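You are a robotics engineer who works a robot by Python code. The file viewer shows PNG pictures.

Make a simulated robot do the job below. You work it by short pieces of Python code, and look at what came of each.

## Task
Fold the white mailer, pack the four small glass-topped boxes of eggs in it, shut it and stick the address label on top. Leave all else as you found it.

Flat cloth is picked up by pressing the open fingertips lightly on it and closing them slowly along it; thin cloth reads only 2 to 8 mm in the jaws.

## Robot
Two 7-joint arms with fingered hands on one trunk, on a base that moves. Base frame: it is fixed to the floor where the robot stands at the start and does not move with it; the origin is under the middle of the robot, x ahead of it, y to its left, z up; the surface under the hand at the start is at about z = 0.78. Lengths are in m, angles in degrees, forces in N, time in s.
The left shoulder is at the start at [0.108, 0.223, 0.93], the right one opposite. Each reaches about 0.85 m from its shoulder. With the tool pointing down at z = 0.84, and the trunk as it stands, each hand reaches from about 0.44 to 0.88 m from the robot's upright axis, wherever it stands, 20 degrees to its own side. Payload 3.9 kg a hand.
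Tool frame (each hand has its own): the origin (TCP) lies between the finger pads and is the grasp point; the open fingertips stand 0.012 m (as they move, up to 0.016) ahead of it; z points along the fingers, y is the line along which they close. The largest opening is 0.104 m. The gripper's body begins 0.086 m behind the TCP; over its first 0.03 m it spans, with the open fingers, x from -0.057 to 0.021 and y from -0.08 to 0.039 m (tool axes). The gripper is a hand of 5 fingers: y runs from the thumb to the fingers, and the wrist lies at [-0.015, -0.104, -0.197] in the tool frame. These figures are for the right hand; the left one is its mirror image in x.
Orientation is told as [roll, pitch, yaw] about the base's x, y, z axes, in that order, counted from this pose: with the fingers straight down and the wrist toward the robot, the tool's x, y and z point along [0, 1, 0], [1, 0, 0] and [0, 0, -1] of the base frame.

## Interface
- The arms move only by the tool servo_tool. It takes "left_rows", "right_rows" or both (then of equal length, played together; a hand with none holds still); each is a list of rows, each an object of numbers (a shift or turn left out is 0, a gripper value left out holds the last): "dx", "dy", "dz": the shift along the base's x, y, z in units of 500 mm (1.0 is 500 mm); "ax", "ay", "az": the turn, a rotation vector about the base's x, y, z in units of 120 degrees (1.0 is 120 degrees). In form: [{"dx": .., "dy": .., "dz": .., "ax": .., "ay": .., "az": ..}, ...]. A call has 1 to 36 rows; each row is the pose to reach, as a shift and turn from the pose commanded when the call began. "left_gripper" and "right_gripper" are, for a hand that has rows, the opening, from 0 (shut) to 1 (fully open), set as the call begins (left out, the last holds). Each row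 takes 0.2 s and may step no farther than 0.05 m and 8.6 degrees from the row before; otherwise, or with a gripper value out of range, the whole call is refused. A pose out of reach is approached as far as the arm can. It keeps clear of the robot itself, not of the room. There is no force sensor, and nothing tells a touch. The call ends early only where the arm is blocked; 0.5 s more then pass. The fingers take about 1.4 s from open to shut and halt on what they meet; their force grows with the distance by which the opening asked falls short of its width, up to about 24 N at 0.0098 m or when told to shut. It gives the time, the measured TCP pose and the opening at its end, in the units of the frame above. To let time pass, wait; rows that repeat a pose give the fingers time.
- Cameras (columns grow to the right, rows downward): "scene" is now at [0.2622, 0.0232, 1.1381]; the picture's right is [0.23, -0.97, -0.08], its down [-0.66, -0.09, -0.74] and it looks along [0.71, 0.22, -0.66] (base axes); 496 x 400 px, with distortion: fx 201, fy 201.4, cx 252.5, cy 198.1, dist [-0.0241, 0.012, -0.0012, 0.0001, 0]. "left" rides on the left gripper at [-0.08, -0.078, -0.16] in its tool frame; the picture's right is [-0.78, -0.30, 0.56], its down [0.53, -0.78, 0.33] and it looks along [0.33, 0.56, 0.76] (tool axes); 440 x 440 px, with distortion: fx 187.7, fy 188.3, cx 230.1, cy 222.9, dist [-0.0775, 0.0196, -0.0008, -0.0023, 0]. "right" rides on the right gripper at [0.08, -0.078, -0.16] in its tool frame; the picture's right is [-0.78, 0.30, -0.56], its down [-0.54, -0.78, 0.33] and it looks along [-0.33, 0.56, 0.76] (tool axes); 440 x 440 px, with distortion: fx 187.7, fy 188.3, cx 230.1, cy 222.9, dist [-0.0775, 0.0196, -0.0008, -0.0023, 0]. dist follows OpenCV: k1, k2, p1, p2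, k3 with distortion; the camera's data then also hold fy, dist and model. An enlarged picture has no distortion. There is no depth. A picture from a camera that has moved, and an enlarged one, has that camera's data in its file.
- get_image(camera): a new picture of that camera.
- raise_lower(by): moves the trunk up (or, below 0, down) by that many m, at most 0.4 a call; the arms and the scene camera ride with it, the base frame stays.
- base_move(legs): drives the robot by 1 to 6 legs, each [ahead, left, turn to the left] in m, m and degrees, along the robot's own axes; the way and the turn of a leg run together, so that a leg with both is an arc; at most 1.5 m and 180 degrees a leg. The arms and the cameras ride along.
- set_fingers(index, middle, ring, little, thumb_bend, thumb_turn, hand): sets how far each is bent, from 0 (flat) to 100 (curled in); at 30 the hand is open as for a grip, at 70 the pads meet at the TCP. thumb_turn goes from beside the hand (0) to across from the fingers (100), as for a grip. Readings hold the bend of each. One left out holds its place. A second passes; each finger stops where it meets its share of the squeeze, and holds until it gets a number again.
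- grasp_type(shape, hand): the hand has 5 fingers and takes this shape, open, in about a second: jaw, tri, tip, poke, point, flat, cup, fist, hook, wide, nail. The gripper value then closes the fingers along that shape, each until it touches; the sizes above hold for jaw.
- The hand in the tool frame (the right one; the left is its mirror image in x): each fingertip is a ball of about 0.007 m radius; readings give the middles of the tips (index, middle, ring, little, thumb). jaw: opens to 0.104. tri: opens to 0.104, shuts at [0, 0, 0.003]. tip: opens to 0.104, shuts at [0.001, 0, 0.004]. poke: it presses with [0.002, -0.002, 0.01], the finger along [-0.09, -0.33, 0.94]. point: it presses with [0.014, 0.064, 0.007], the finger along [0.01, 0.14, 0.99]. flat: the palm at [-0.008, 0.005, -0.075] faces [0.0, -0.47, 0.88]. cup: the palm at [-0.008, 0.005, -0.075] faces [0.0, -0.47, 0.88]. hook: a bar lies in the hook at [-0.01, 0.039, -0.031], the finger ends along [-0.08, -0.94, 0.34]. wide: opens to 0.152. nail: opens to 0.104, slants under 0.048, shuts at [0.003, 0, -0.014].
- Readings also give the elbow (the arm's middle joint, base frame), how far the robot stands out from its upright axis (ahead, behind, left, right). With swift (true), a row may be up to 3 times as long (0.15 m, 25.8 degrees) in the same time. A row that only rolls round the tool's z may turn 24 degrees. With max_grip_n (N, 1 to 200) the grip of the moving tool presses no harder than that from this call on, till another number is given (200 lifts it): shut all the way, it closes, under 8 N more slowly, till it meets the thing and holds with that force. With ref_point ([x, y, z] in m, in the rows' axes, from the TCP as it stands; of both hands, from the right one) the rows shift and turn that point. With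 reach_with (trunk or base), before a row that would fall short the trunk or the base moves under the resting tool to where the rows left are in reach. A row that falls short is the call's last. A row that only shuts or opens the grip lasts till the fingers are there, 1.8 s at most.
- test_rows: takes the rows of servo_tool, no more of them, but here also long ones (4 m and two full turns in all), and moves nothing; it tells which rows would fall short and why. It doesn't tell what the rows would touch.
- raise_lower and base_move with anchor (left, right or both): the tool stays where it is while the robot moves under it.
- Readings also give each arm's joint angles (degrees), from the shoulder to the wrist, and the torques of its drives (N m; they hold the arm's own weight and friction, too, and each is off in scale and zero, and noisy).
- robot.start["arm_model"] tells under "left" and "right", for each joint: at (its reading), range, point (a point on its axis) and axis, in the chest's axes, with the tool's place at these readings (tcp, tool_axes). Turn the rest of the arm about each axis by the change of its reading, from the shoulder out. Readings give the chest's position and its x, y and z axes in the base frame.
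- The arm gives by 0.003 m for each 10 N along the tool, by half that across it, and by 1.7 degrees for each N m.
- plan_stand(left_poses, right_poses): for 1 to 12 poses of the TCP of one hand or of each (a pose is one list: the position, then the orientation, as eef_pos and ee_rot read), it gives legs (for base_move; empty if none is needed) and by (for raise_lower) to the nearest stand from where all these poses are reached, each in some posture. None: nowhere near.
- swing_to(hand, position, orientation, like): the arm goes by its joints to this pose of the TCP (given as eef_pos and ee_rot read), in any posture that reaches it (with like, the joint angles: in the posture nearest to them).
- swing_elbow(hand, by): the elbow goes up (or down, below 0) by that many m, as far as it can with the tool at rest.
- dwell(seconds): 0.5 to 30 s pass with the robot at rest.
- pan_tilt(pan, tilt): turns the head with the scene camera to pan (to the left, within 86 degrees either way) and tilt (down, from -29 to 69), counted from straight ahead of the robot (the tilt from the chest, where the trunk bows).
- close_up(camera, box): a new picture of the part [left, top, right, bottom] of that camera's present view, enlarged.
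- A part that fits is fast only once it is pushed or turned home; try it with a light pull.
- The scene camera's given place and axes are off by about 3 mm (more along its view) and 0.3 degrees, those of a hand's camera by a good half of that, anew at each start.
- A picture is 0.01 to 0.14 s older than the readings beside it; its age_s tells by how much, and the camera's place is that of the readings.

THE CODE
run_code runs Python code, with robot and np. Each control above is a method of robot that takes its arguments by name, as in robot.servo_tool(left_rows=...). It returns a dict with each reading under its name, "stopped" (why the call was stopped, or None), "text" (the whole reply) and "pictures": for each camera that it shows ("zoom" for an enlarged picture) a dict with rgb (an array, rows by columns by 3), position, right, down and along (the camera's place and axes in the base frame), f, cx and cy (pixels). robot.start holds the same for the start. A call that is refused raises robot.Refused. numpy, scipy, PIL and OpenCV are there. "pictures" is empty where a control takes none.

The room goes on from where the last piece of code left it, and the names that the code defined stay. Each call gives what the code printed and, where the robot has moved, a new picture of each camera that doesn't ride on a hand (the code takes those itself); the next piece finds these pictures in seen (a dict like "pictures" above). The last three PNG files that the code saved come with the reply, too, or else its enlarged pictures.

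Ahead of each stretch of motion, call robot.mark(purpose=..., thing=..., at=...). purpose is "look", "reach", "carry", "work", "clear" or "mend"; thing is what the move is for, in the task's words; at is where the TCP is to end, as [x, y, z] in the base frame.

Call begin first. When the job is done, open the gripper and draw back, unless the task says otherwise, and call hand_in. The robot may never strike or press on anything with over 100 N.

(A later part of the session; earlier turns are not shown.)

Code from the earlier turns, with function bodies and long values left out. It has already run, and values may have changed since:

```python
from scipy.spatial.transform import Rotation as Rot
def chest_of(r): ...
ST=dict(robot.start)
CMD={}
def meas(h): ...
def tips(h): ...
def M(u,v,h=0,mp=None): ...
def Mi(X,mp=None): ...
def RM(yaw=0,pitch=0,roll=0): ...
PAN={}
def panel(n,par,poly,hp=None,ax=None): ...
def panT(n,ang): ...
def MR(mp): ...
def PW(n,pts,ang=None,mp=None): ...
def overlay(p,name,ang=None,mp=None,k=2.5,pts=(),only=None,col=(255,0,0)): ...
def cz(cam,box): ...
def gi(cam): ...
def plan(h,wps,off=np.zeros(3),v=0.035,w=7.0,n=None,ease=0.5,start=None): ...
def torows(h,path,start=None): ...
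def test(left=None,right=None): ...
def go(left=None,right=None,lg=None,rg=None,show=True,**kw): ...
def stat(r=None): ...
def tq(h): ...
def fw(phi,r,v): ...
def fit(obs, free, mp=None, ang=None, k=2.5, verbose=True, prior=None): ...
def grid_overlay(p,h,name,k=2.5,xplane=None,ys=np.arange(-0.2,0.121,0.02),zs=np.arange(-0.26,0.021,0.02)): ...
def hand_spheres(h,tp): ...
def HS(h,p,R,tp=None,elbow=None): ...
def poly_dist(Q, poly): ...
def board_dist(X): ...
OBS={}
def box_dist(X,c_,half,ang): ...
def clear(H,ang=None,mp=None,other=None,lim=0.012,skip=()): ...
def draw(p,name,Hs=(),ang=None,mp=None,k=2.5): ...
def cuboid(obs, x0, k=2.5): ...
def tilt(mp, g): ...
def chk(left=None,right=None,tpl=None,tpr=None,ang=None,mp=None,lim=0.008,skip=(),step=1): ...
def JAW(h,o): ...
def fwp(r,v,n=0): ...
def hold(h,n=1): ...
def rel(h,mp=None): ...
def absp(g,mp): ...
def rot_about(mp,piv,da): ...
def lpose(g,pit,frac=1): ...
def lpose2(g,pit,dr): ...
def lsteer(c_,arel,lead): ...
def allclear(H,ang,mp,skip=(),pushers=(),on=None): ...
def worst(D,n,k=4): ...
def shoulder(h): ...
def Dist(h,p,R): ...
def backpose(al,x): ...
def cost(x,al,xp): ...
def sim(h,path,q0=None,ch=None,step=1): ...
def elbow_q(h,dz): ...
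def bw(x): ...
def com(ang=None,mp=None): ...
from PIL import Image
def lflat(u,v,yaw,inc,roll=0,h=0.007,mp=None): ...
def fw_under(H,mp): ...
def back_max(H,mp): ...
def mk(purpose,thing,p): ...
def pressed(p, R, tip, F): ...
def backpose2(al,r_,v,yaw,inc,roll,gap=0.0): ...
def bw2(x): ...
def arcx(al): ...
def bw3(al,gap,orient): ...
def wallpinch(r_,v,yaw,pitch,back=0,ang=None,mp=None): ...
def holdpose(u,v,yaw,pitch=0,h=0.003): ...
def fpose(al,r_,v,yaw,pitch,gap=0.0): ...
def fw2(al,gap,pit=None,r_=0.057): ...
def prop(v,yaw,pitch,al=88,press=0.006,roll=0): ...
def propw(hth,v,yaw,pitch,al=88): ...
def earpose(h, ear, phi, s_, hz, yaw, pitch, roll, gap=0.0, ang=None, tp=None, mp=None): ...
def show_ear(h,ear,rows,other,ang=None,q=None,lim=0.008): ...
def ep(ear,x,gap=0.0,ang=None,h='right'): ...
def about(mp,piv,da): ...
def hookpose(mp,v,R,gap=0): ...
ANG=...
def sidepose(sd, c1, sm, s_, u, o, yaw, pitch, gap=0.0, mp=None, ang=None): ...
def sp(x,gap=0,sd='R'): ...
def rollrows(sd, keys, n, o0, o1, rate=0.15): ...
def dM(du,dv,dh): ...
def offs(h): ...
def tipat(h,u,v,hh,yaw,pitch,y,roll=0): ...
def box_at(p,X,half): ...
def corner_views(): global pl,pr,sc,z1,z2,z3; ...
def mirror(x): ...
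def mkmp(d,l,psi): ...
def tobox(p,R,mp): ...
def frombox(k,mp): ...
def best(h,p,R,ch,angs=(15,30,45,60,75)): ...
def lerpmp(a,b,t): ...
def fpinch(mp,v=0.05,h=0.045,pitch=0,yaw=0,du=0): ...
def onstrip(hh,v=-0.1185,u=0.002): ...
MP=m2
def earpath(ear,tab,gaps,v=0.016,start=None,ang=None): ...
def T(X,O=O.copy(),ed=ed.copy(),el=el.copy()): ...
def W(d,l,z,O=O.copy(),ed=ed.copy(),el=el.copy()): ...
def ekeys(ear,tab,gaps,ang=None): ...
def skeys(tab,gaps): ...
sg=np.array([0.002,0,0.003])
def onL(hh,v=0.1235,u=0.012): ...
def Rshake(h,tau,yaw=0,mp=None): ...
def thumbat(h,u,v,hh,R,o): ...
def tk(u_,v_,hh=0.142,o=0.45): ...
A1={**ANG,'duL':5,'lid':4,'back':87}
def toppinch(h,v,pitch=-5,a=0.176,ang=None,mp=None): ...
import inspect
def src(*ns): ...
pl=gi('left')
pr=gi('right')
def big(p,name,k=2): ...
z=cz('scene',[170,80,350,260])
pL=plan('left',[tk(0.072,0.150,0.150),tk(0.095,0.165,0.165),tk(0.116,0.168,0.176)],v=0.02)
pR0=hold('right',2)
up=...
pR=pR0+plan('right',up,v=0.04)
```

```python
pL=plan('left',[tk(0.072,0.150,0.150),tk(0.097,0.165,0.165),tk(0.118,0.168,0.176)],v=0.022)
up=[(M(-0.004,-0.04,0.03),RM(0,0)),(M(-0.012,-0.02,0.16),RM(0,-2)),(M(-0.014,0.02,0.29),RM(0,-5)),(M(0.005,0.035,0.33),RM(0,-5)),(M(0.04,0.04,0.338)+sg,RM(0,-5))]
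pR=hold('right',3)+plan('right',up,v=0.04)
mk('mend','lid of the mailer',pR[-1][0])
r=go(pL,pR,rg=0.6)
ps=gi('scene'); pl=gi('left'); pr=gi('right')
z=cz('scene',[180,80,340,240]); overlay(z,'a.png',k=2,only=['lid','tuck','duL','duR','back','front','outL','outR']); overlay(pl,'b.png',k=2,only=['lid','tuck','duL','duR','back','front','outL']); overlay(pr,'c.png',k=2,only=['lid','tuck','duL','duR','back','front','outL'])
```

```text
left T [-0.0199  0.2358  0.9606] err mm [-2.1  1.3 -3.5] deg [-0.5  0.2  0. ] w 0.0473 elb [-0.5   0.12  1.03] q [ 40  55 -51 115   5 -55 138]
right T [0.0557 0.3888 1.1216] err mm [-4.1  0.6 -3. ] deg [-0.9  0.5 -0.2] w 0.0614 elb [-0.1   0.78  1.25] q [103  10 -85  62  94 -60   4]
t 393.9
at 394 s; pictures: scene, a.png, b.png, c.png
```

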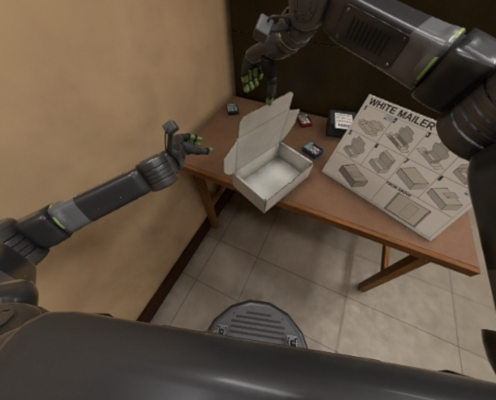

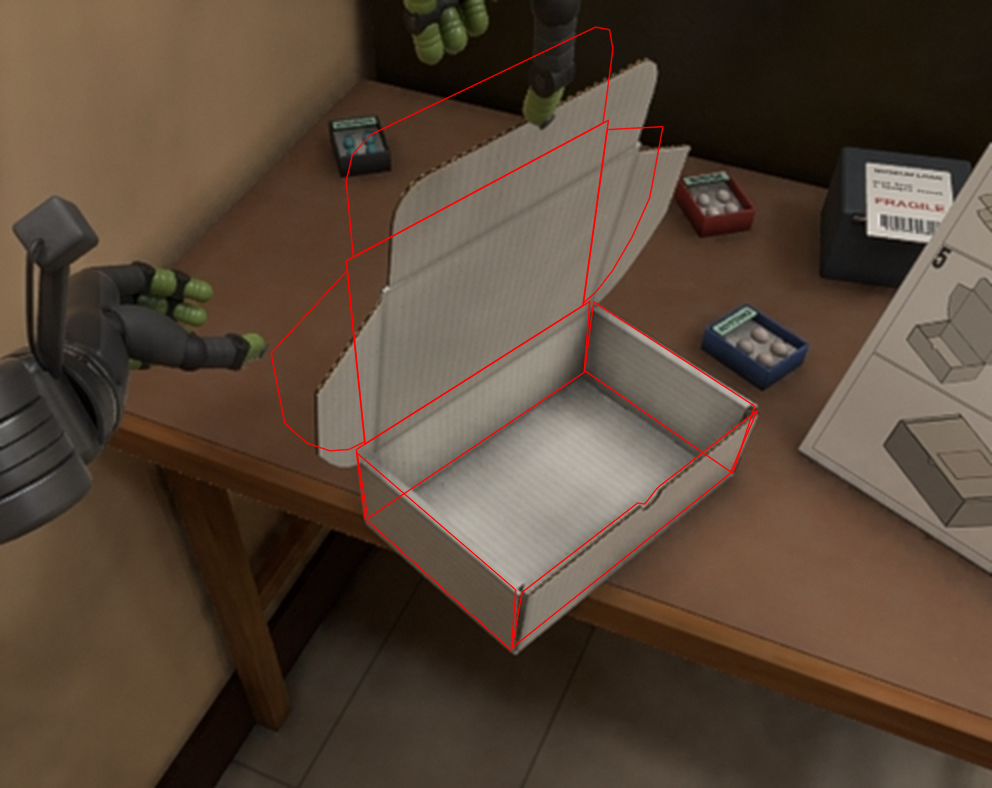

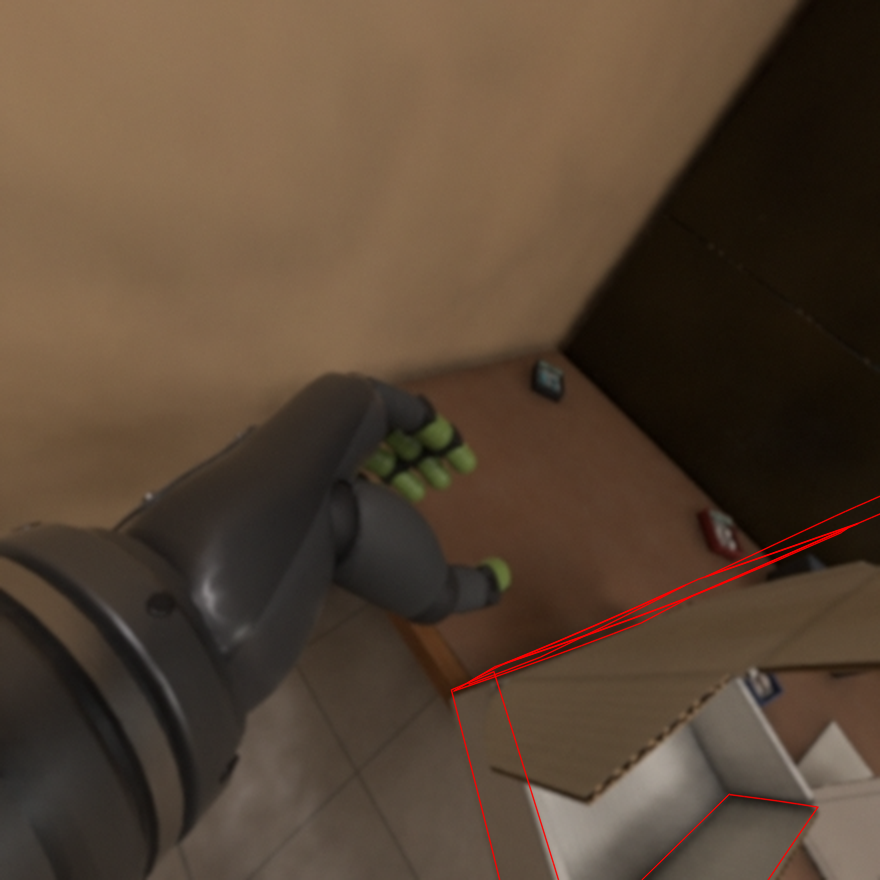

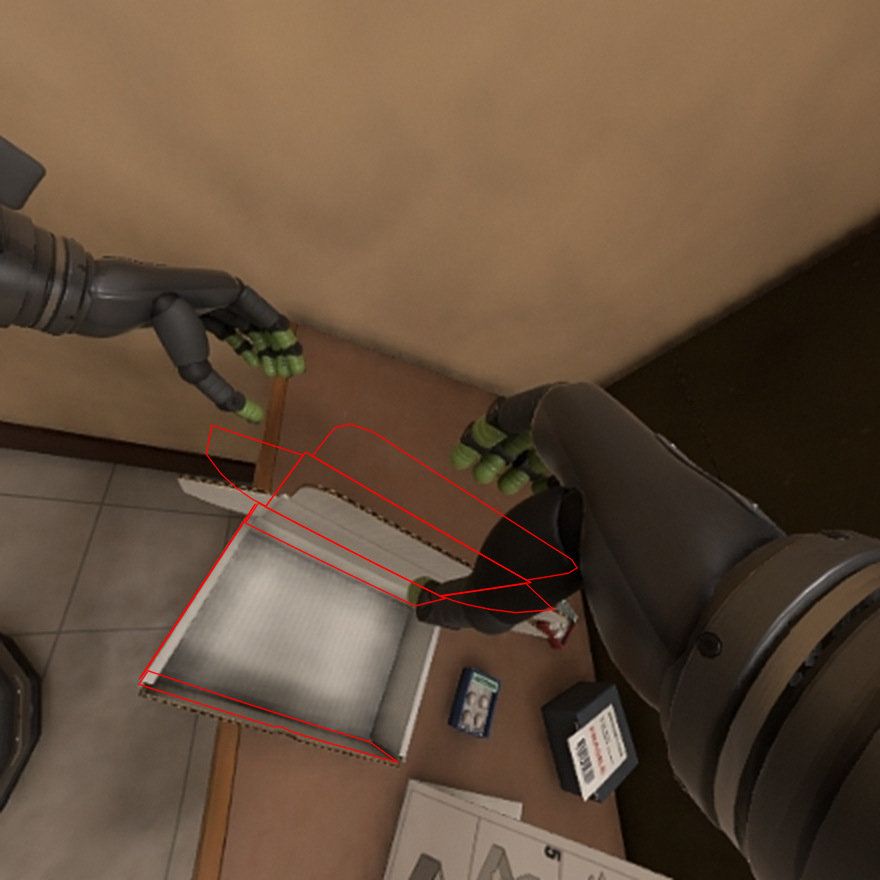

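```python
obs=[(z,'lid',(0.3158,0.1155),(386,290),2),(z,'lid',(0.3158,-0.1155),(638,144),2),(z,'duL',(0.286,0.1806),(316,392),2),(z,'duL',(0.2268,0.1806),(319,450),2),(z,'duR',(0.286,-0.1806),(690,147),2),
(pl,'duL',(0.286,0.1806),(590,800),2),(pl,'duL',(0.2268,0.1806),(490,767),2),(pr,'duL',(0.286,0.1806),(178,478),2),(z,'tuck',(0.38,-0.104),(654,62),2),(z,'tuck',(0.38,0.104),(402,194),2)]
m_,a_=fit(obs,['lid','tuck','duL','duR'])
zb=cz('scene',box_at(ps,OBS['black'][0],12)); big(zb,'a.png',1.5)
zr=cz('right',[200,290,340,430]); big(zr,'b.png',2)
zl=cz('left',box_at(pl,OBS['black'][0],20)); big(zl,'c.png',1.5)
```

```text
{'lid': 15.4, 'tuck': -2.8, 'duL': 21.4, 'duR': 2.2} res [-3.1  0.1  1.8 -0.4  3.1  2.4  0.8  1.6  0.4 -0.5 -1.  -0.5  1.1 -3.8 -0.9  0.4  1.6 -0.8 -0.6 -0.5] centreT [0.079  0.4413 0.7836] rel 66.9
at 394 s; pictures: a.png, b.png, c.png
```

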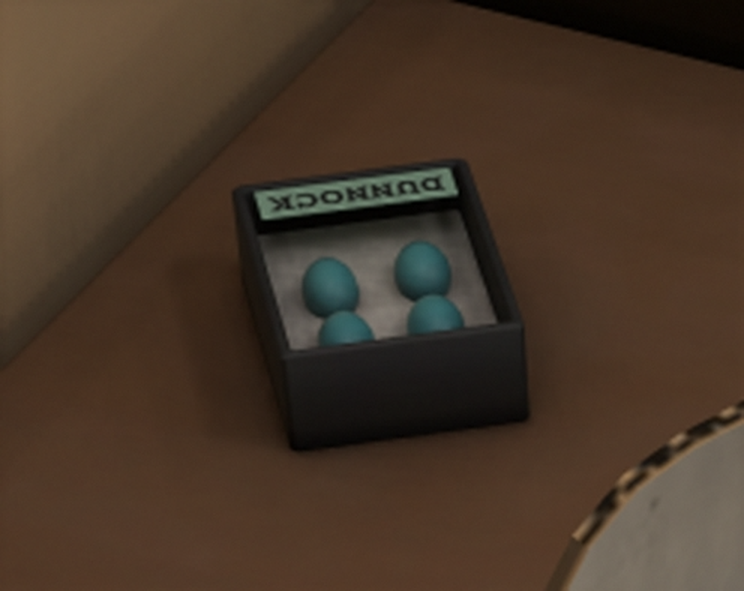

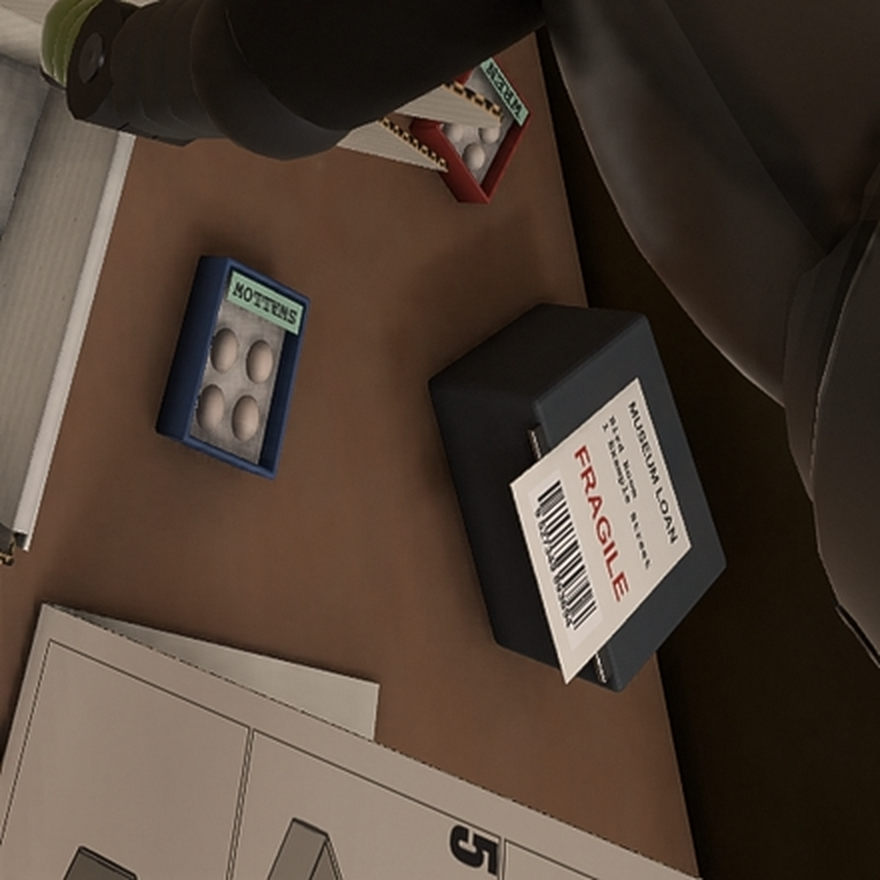

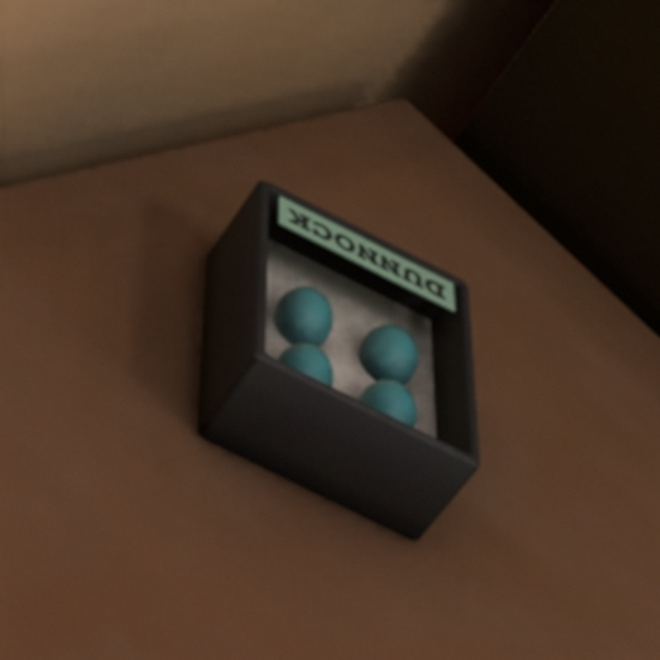

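```python
zLab1=zr; zLab2=z
ANG.update(a_)
k0=toppinch('right',0.04,-10,a=0.172); print(Mi(k0[0]))
pre=(k0[0]-k0[1][:,2]*0.06+sg,k0[1])
pR=plan('right',[pre,(k0[0]+sg,k0[1])],v=0.025)
chk(None,pR,None,JAW('right',0.5),lim=0.012)
Av=dict(ANG,lid=3,tuck=0)
k1=toppinch('right',0.04,-3,a=0.172,ang=Av); print(Mi(k1[0]))
wp=[(0.085,0.168),(0.068,0.162),(0.052,0.148),(0.043,0.127),(0.041,0.10),(0.043,0.080)]
pL=plan('left',[tk(u_,v_,0.176) for u_,v_ in wp],v=0.018)
def flapang(p,R):
    t=Mi(p-sg+R@JAW('left',0.45)[4]); du,dv=0.0845-t[0],t[1]-0.1155
    return max(21,np.degrees(np.arctan2(du,dv)+np.arcsin(0.0085/np.hypot(du,dv))))
chk(pL,[k1],None,JAW('right',0.0),ang=lambda i:dict(Av,duL=flapang(*pL[min(i,len(pL)-1)])),lim=0.012,skip=('tuck',))
print([round(flapang(*k)) for k in pL])
for k in pL[-3:]:
    cl=k[0]+k[1]@np.array([-0.08,-0.078,-0.16]); cr=k1[0]+k1[1]@np.array([0.08,-0.078,-0.16]); print(Mi(cl),Mi(cr))
test(pL,pR+[k1])
```

```text
[0.0506 0.04   0.2433]
4 {'R': {'tuck:little': 12}}
end q {'left': array([ 41.,  55., -51., 114.,   6., -56., 137.]), 'right': array([ 93.,  13., -88.,  67.,  86., -46.,   6.])}
[0.0869 0.04   0.2469]
0 {'R': {'lid:indexT': 4, 'lid:middleT': 4, 'lid:ringT': 8, 'lid:thumbT': 3}}
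1 {'L': {'duL:thumb': 11}, 'R': {'lid:indexT': 4, 'lid:middleT': 4, 'lid:ringT': 8, 'lid:thumbT': 3}}
2 {'L': {'duL:thumb': -5, 'duL:thumbT': -3}, 'R': {'lid:indexT': 4, 'lid:middleT': 4, 'lid:ringT': 8, 'lid:thumbT': 3}}
3 {'L': {'duL:thumb': -2, 'duL:thumbT': -4}, 'R': {'lid:indexT': 4, 'lid:middleT': 4, 'lid:ringT': 8, 'lid:thumbT': 3}}
4 {'L': {'duL:thumb': 1, 'duL:thumbT': -5}, 'R': {'lid:indexT': 4, 'lid:middleT': 4, 'lid:ringT': 8, 'lid:thumbT': 3}}
5 {'L': {'lid:indexT': 12, 'duL:thumb': 4, 'duL:thumbT': -5}, 'R': {'lid:indexT': 4, 'lid:middleT': 4, 'lid:ringT': 8, 'lid:thumbT': 3}}
6 {'L': {'lid:indexT': 10, 'lid:middleT': 9, 'lid:ringT': 11, 'duL:thumb': 5, 'duL:thumbT': -5}, 'R': {'lid:indexT': 4, 'lid:middleT': 4, 'lid:ringT': 8, 'lid:thumbT': 3}}
7 {'L': {'lid:indexT': 11, 'lid:middleT': 10, 'lid:ringT': 11, 'duL:thumb': 5, 'duL:thumbT': -5}, 'R': {'lid:indexT': 4, 'lid:middleT': 4, 'lid:ringT': 8, 'lid:thumbT': 3}}
8 {'L': {'lid:index': 12, 'lid:indexT': 12, 'lid:middleT': 11, 'lid:ringT': 12, 'duL:thumb': 5, 'duL:thumbT': -4}, 'R': {'lid:indexT': 4, 'lid:middleT': 4, 'lid:ringT': 8, 'lid:thumbT': 3}}
end q {'left': array([ 46.,  35., -56., 109.,  -2., -69., 135.]), 'right': array([ 95.,  -1., -87.,  45.,  93., -54.,  -5.])}
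[21, 21, 22, 43, 66, 90, 113, 132, 139]
[-0.0038  0.2062  0.3298] [0.0007 0.12   0.4026]
[-0.0032  0.1885  0.3298] [0.0007 0.12   0.4026]
[-0.0023  0.1796  0.3298] [0.0007 0.12   0.4026]
every row is in reach
left fingertips at the last pose, as now bent (base frame): [[0.471, 0.299, 0.963], [0.465, 0.304, 0.949], [0.456, 0.311, 0.937], [0.443, 0.324, 0.93], [0.428, 0.253, 0.96]]
right fingertips at the last pose, as now bent (base frame): [[0.505, 0.292, 1.026], [0.518, 0.281, 1.026], [0.532, 0.271, 1.03], [0.544, 0.262, 1.042], [0.46, 0.229, 1.024]]
at 394 s; pictures: scene
```

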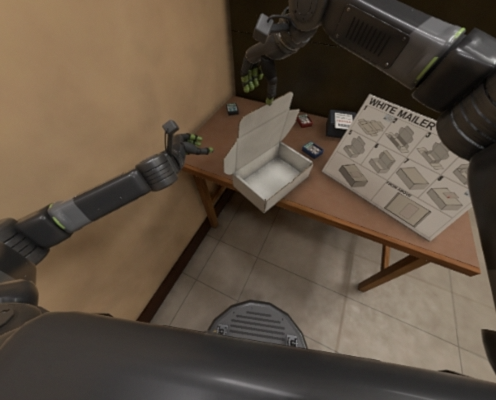

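```python
mk('reach','lid of the mailer',k0[0])
r=go(None,pR,rg=0.45,show=False)
r=go(None,hold('right',1),rg=0.0,max_grip_n=200)
print(Mi(tips('right')).round(3))
ps=gi('scene'); pr=gi('right')
z=cz('scene',[180,80,340,240]); overlay(z,'a.png',k=2,only=['lid','tuck','duL','duR','back','front','outL','outR']); overlay(pr,'c.png',k=2,only=['lid','tuck','duL','duR','back','front','outL'])
```

```text
left T [-0.0195  0.2356  0.9603] err mm [-1.7  1.4 -3.8] deg [-0.6  0.2  0. ] w 0.0473 elb [-0.5   0.12  1.03] q [ 40  56 -51 115   6 -56 137]
right T [0.0616 0.3784 1.0264] err mm [-2.1  0.7 -3.5] deg [-0.9  0.3 -0. ] w 0.0017 elb [-0.09  0.79  1.2 ] q [ 95  13 -90  69  85 -46   9]
t 398.3 
[[ 0.055  0.049  0.241]
 [ 0.055  0.03   0.241]
 [ 0.053  0.014  0.243]
 [ 0.052 -0.001  0.255]
 [ 0.043  0.043  0.239]]
at 398 s; pictures: scene, a.png, c.png
```

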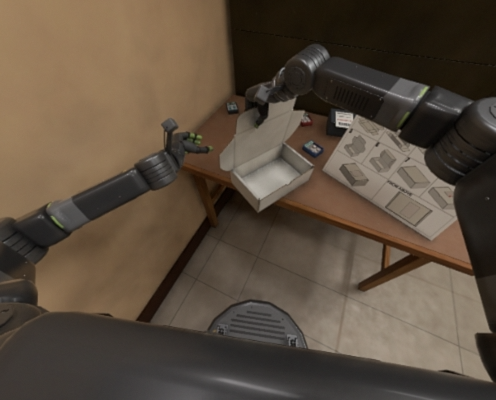

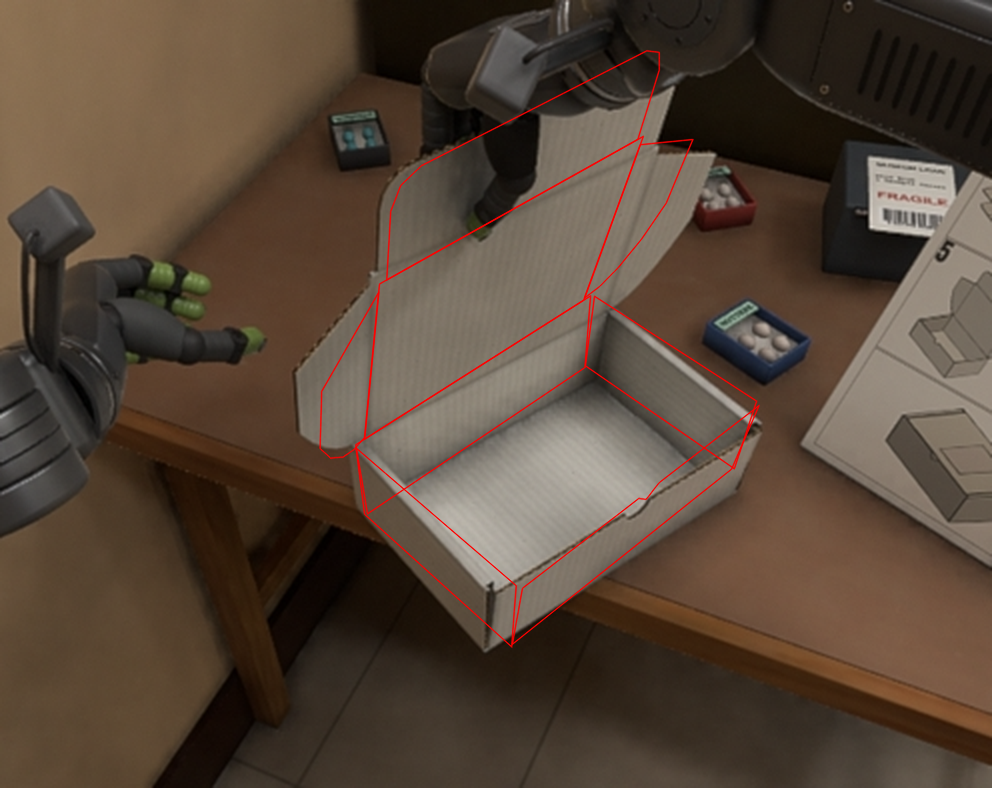

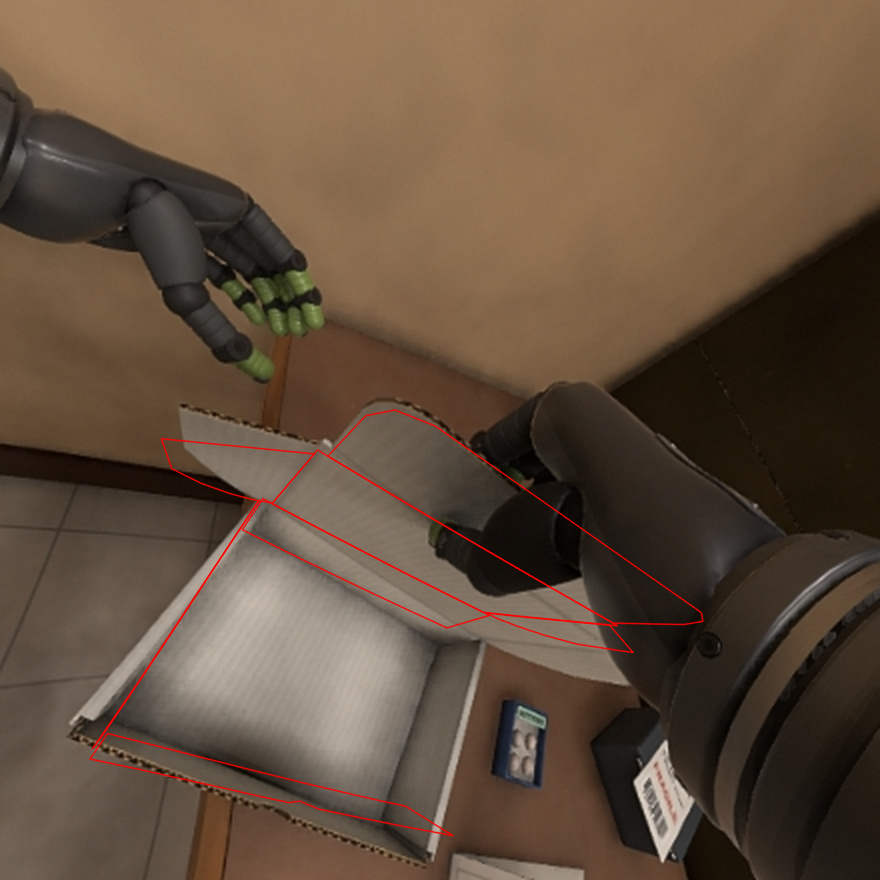

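```python
obs=[(z,'lid',(0.3158,0.1155),(374,273),2),(z,'lid',(0.3158,-0.1155),(657,150),2),(z,'duL',(0.286,0.1806),(294,372),2),(z,'duL',(0.2268,0.1806),(299,431),2),(z,'duR',(0.286,-0.1806),(714,153),2),
(pr,'duL',(0.286,0.1806),(181,407),2),(pr,'lid',(0.3158,0.1155),(329,441),2),
(z,'outL',(-0.0828,0.1255,-0.003),(485,651),2),(z,'outL',(-0.0828,0.2005,-0.003),(484,591),2),(z,'outL',(0.0828,0.2005,-0.003),(351,450),2),(z,'front',(-0.1561,-0.1236),(760,431),2),(z,'front',(-0.0815,-0.1236,-0.003),(738,489),2),
(pr,'outL',(-0.0828,0.2005,-0.003),(68,722),2),(pr,'front',(-0.1561,-0.1236),(428,864),2),(pr,'outR',(0.0828,-0.2005,-0.003),(484,642),2)]
m_,a_=fit(obs,['x','y','a','lid','duL','duR'])
overlay(z,'a.png',a_,m_,k=2,only=['lid','tuck','duL','duR','back','front','outL','outR']); overlay(pr,'c.png',a_,m_,k=2,only=['lid','tuck','duL','duR','back','front','outL'])
print(Mi(meas('right')[0],m_), Mi(tips('right'),m_).round(3))
```

```text
{'x': 454.9, 'y': 167.2, 'a': 44.2, 'lid': 14.8, 'duL': 16.0, 'duR': 1.4} res [-2.   2.1  1.2 -2.   1.   1.2 -0.1  0.5  0.6 -0.6  1.  -1.  -2.6 -1.9  0.3  1.2  1.8  0.8 -1.  -3.8  2.3 -1.3  0.6  2.2  0.4 -0.6  0.8  0.7  3.1
 -1.7] centreT [0.0708 0.4438 0.7836] rel 61.0
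[0.0528 0.0397 0.2428] [[ 0.056  0.048  0.241]
 [ 0.058  0.03   0.241]
 [ 0.057  0.013  0.243]
 [ 0.058 -0.001  0.255]
 [ 0.044  0.041  0.239]]
at 398 s; pictures: a.png, c.png
```

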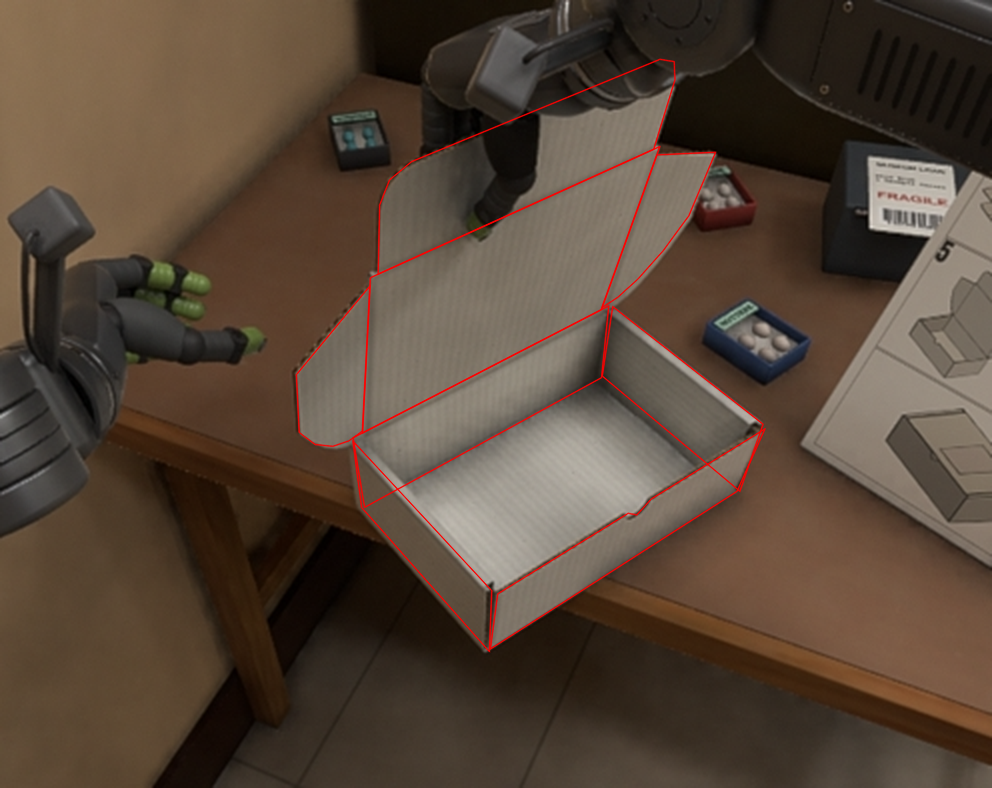

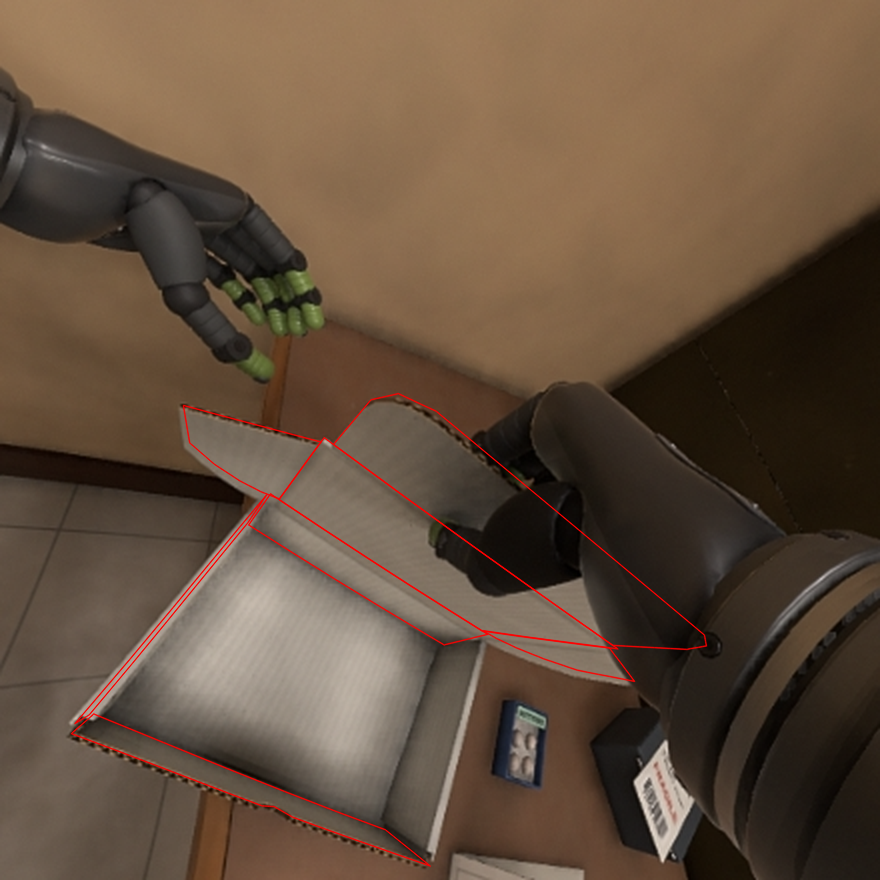

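```python
MP.update(m_); ANG.update(a_); Rh=Rshake('left',30)
def lidrot(k,dl,press=0.0,mp=None,ang=None):
    # turn pose k about the lid hinge by dl degrees (positive = closing), then press toward the hinge
    hp=PW('lid',[(0.1565,0,0)],ang,mp)[0]; ax=MR(mp or MP)@np.array([0,-1.,0]); Q=Rot.from_rotvec(ax*np.radians(dl)).as_matrix()
    d=Q@(k[0]-hp); rad=d-ax*(d@ax); return hp+d-press*rad/np.linalg.norm(rad),Q@k[1]
kR=CMD['right']
pR=[lidrot(kR,-11*t,0.005*min(1,2*t)) for t in (0.12,0.35,0.62,0.87,1.0)]
print(Mi(pR[-1][0]))
Av=dict(ANG,lid=3.8,tuck=0)
wp=[(0.10,0.167),(0.084,0.167),(0.068,0.162),(0.052,0.148),(0.043,0.127),(0.041,0.10),(0.043,0.080)]
pL=plan('left',[tk(u_,v_,0.176) for u_,v_ in wp],v=0.016)
print([round(flapang(*k)) for k in pL]); print(Mi(tips('left')).round(3))
chk(pL,[pR[-1]],None,JAW('right',0.0),ang=lambda i:dict(Av,duL=flapang(*pL[min(i,len(pL)-1)])),lim=0.009,skip=('tuck',))
sim('left',pL,step=2); test(pL,pR)
```

```text
[0.087  0.0377 0.2441]
[21, 21, 21, 38, 57, 78, 98, 117, 133, 139]
[[0.17  0.177 0.18 ]
 [0.168 0.185 0.165]
 [0.168 0.197 0.153]
 [0.168 0.215 0.146]
 [0.107 0.173 0.176]]
0 {'R': {'lid:indexT': 2, 'lid:middleT': 3, 'lid:ringT': 8, 'lid:thumbT': 0}}
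1 {'R': {'lid:indexT': 2, 'lid:middleT': 3, 'lid:ringT': 8, 'lid:thumbT': 0}}
2 {'L': {'duL:thumb': -3, 'duL:thumbT': -1}, 'R': {'lid:indexT': 2, 'lid:middleT': 3, 'lid:ringT': 8, 'lid:thumbT': 0}}
3 {'L': {'duL:thumb': -1, 'duL:thumbT': -3}, 'R': {'lid:indexT': 2, 'lid:middleT': 3, 'lid:ringT': 8, 'lid:thumbT': 0}}
4 {'L': {'duL:thumb': 1, 'duL:thumbT': -4}, 'R': {'lid:indexT': 2, 'lid:middleT': 3, 'lid:ringT': 8, 'lid:thumbT': 0}}
5 {'L': {'duL:thumb': 3, 'duL:thumbT': -4}, 'R': {'lid:indexT': 2, 'lid:middleT': 3, 'lid:ringT': 8, 'lid:thumbT': 0}}
6 {'L': {'duL:thumb': 4, 'duL:thumbT': -5}, 'R': {'lid:indexT': 2, 'lid:middleT': 3, 'lid:ringT': 8, 'lid:thumbT': 0}}
7 {'L': {'duL:thumb': 5, 'duL:thumbT': -5}, 'R': {'lid:indexT': 2, 'lid:middleT': 3, 'lid:ringT': 8, 'lid:thumbT': 0}}
8 {'L': {'duL:thumb': 4, 'duL:thumbT': -5}, 'R': {'lid:indexT': 2, 'lid:middleT': 3, 'lid:ringT': 8, 'lid:thumbT': 0}}
9 {'L': {'duL:thumb': 4, 'duL:thumbT': -5}, 'R': {'lid:indexT': 2, 'lid:middleT': 3, 'lid:ringT': 8, 'lid:thumbT': 0}}
end q {'left': array([ 47.,  39., -56., 108.,   4., -61., 132.]), 'right': array([ 95.,  -5., -85.,  36.,  95., -60., -10.])}
0 [ 42.  56. -52. 113.   8. -52. 134.] [-0.49  0.12  1.04] 
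2 [ 41.  55. -53. 116.   8. -53. 134.] [-0.49  0.12  1.03] 
4 [ 42.  51. -54. 118.   5. -58. 134.] [-0.47  0.13  1.02] 
6 [ 44.  45. -55. 115.   4. -61. 133.] [-0.45  0.15  1.01] 
8 [ 46.  40. -56. 110.   4. -61. 132.] [-0.42  0.16  1.  ] 
9 [ 47.  39. -56. 108.   4. -61. 132.] [-0.41  0.17  1.  ] 
min elbow l 0.118
every row is in reach
left fingertips at the last pose, as now bent (base frame): [[0.476, 0.297, 0.963], [0.47, 0.303, 0.949], [0.462, 0.311, 0.937], [0.451, 0.325, 0.93], [0.428, 0.256, 0.96]]
right fingertips at the last pose, as now bent (base frame): [[0.485, 0.263, 1.023], [0.498, 0.25, 1.022], [0.51, 0.238, 1.025], [0.522, 0.229, 1.037], [0.482, 0.248, 1.024]]
at 398 s; pictures: scene
```

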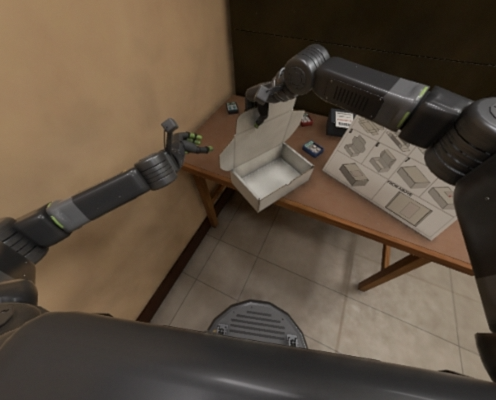

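```python
mk('work','left dust flap of the mailer',pL[6][0])
r=go(hold('left',3)+pL[:7],pR)
ANG.update(Av); ANG['duL']=98
print(Mi(tips('left')).round(3))
def look3(only=['lid','tuck','duL','duR','back','front','outL','outR'],box=[180,80,340,240],k=2):
    global ps,pl,pr,z
    ps=gi('scene'); pl=gi('left'); pr=gi('right'); z=cz('scene',box)
    overlay(z,'a.png',k=k,only=only); overlay(pl,'b.png',k=k,only=only); overlay(pr,'c.png',k=k,only=only)
look3()
```

```text
left T [-0.0015  0.3156  0.9597] err mm [-2.8  5.7 -4.4] deg [-0.6  0.4 -0.2] w 0.0464 elb [-0.45  0.15  1.01] q [ 42  46 -54 116   4 -60 133]
right T [0.0781 0.3533 1.0269] err mm [-2.9 -3.2 -0.8] deg [-1.3  0.3  0.3] w 0.0004 elb [-0.12  0.7   1.2 ] q [ 96  -4 -87  39  95 -60  -8]
t 400.9 
[[0.108 0.119 0.179]
 [0.107 0.128 0.164]
 [0.108 0.139 0.152]
 [0.11  0.157 0.145]
 [0.046 0.123 0.174]]
at 401 s; pictures: scene, a.png, b.png, c.png
```

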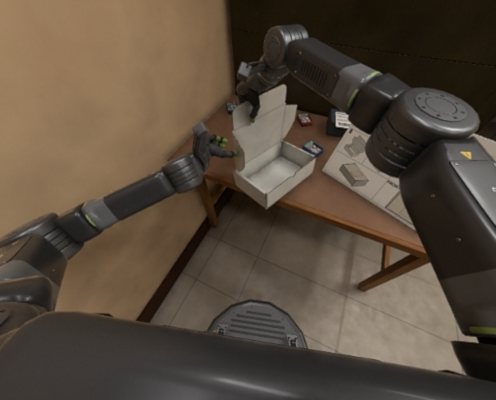

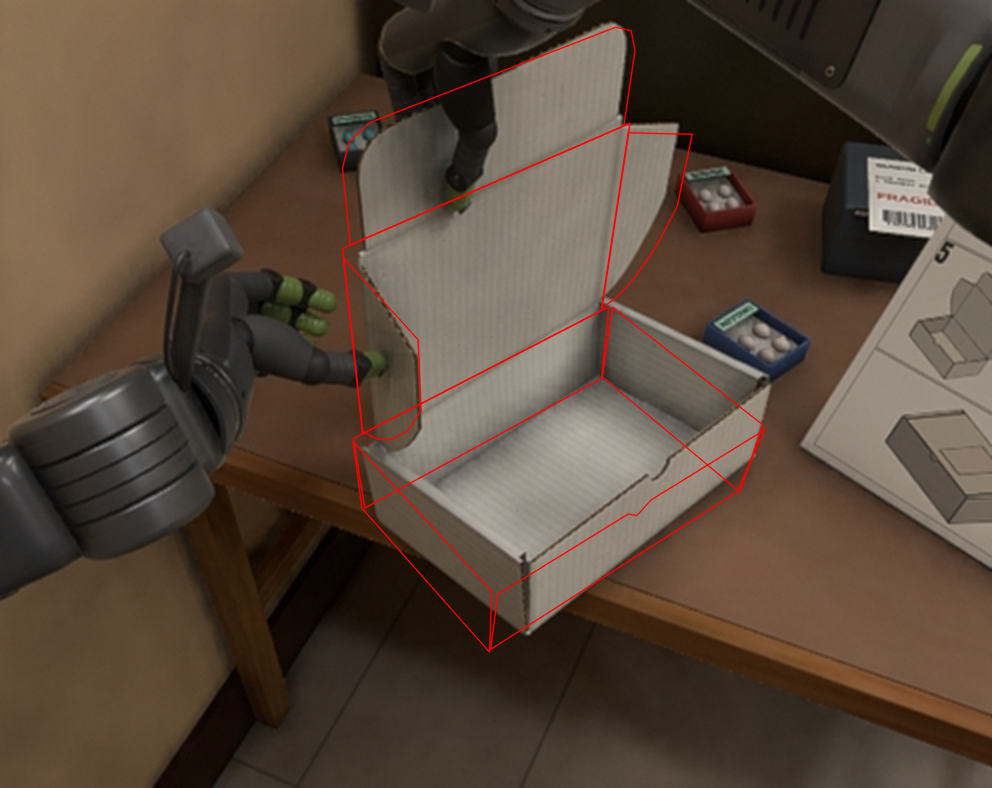

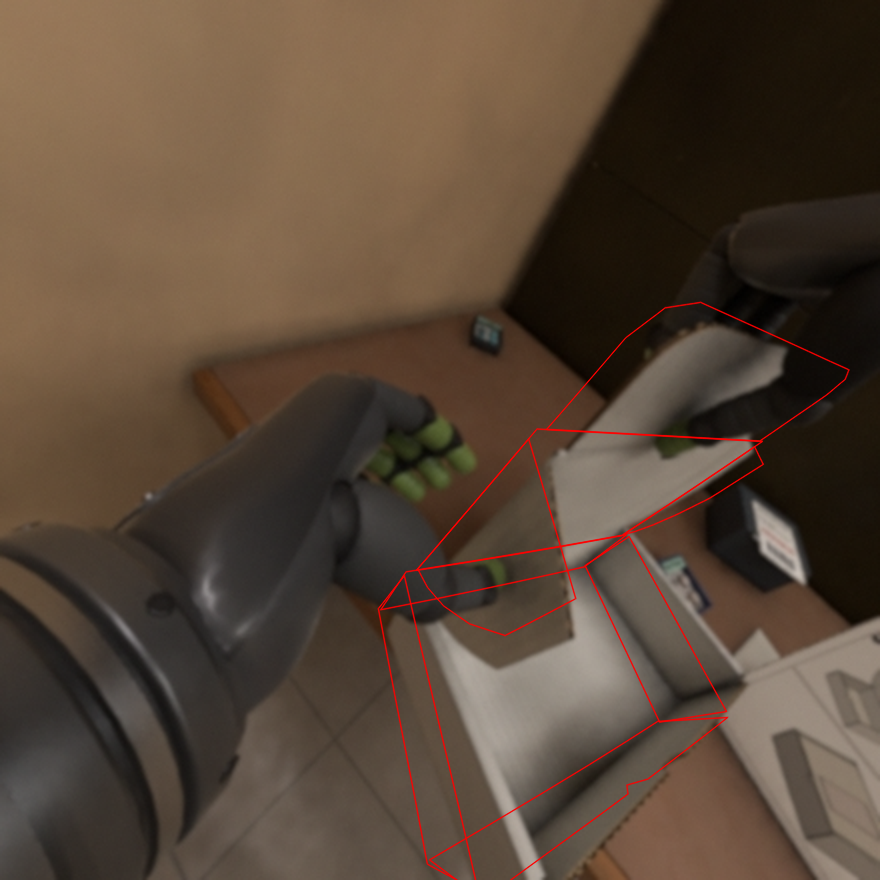

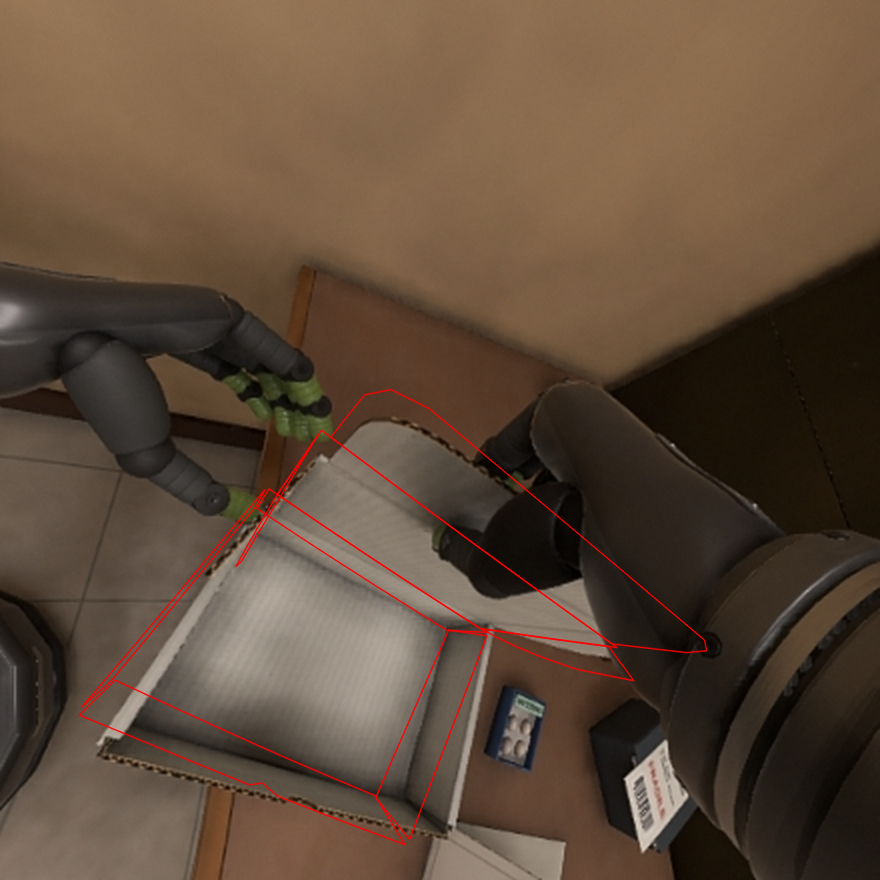

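```python
obs=[(z,'lid',(0.3158,0.1155),(362,254),2),(z,'lid',(0.3158,-0.1155),(619,117),2),(z,'duL',(0.286,0.1806),(417,353),2),(z,'duL',(0.2268,0.1806),(421,415),2),(z,'duR',(0.286,-0.1806),(678,124),2),
(pl,'duL',(0.286,0.1806),(573,636),2),(pl,'duL',(0.2268,0.1806),(499,668),2),(pl,'lid',(0.3158,0.1155),(561,453),2),
(pr,'duL',(0.286,0.1806),(206,574),2),(pr,'lid',(0.3158,0.1155),(323,458),2),
(z,'outL',(-0.0828,0.1255,-0.003),(527,635),2),(z,'outL',(-0.0828,0.2005,-0.003),(522,560),2),(z,'outL',(0.0828,0.2005,-0.003),(360,452),2),(z,'front',(-0.1561,-0.1236),(769,381),2),
(pr,'outL',(-0.0828,0.2005,-0.003),(97,743),2),(pr,'front',(-0.1561,-0.1236),(449,836),2),(pr,'outR',(0.0828,-0.2005,-0.003),(492,626),2)]
m_,a_=fit(obs,['x','y','a','z','p','r','lid','duL','duR'])
only=['lid','tuck','duL','duR','back','front','outL','outR']
overlay(z,'a.png',a_,m_,k=2,only=only); overlay(pl,'b.png',a_,m_,k=2,only=only); overlay(pr,'c.png',a_,m_,k=2,only=only)
print(PW('floor',PAN['floor']['poly'],a_,m_)[:,2], T(PW('floor',PAN['floor']['poly'],a_,m_)).round(3))
def toLid(X,ang=None,mp=None):
    mp=mp or MP; Rn,tn=panT('lid',ang or ANG); return ((np.asarray(X)-mp['c'])@MR(mp)-tn)@Rn
print(toLid(tips('left'),a_,m_).round(3)); print(toLid(tips('right'),a_,m_).round(3))
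```

```text
{'x': 460.5, 'y': 154.6, 'a': 50.5, 'z': 794.7, 'p': -7.8, 'r': 0.8, 'lid': 13.1, 'duL': 79.6, 'duR': 2.2} res [ 0.5 -0.6  1.9 -0.4  1.   1.7 -1.   5.7 -0.4  0.6  0.1 -1.9 -0.9 -3.7  0.2 -1.2  1.3  0.7 -2.1 -0.4  0.3  0.5  0.7  0.8  0.8 -2.5  1.3  0.1 -2.2
  1.9 -0.  -1.   1.7 -2.6] centreT [0.0797 0.4542 0.7947] rel 67.2
[0.804  0.7818 0.7854 0.8076] [[ 0.164  0.577  0.804]
 [ 0.227  0.428  0.782]
 [-0.005  0.331  0.785]
 [-0.067  0.48   0.808]]
[[ 0.259  0.121 -0.036]
 [ 0.244  0.13  -0.035]
 [ 0.232  0.141 -0.037]
 [ 0.224  0.158 -0.04 ]
 [ 0.256  0.132  0.026]]
[[ 0.321  0.047 -0.006]
 [ 0.322  0.033 -0.008]
 [ 0.325  0.017 -0.006]
 [ 0.338  0.001 -0.007]
 [ 0.324  0.043  0.006]]
at 401 s; pictures: a.png, b.png, c.png
```

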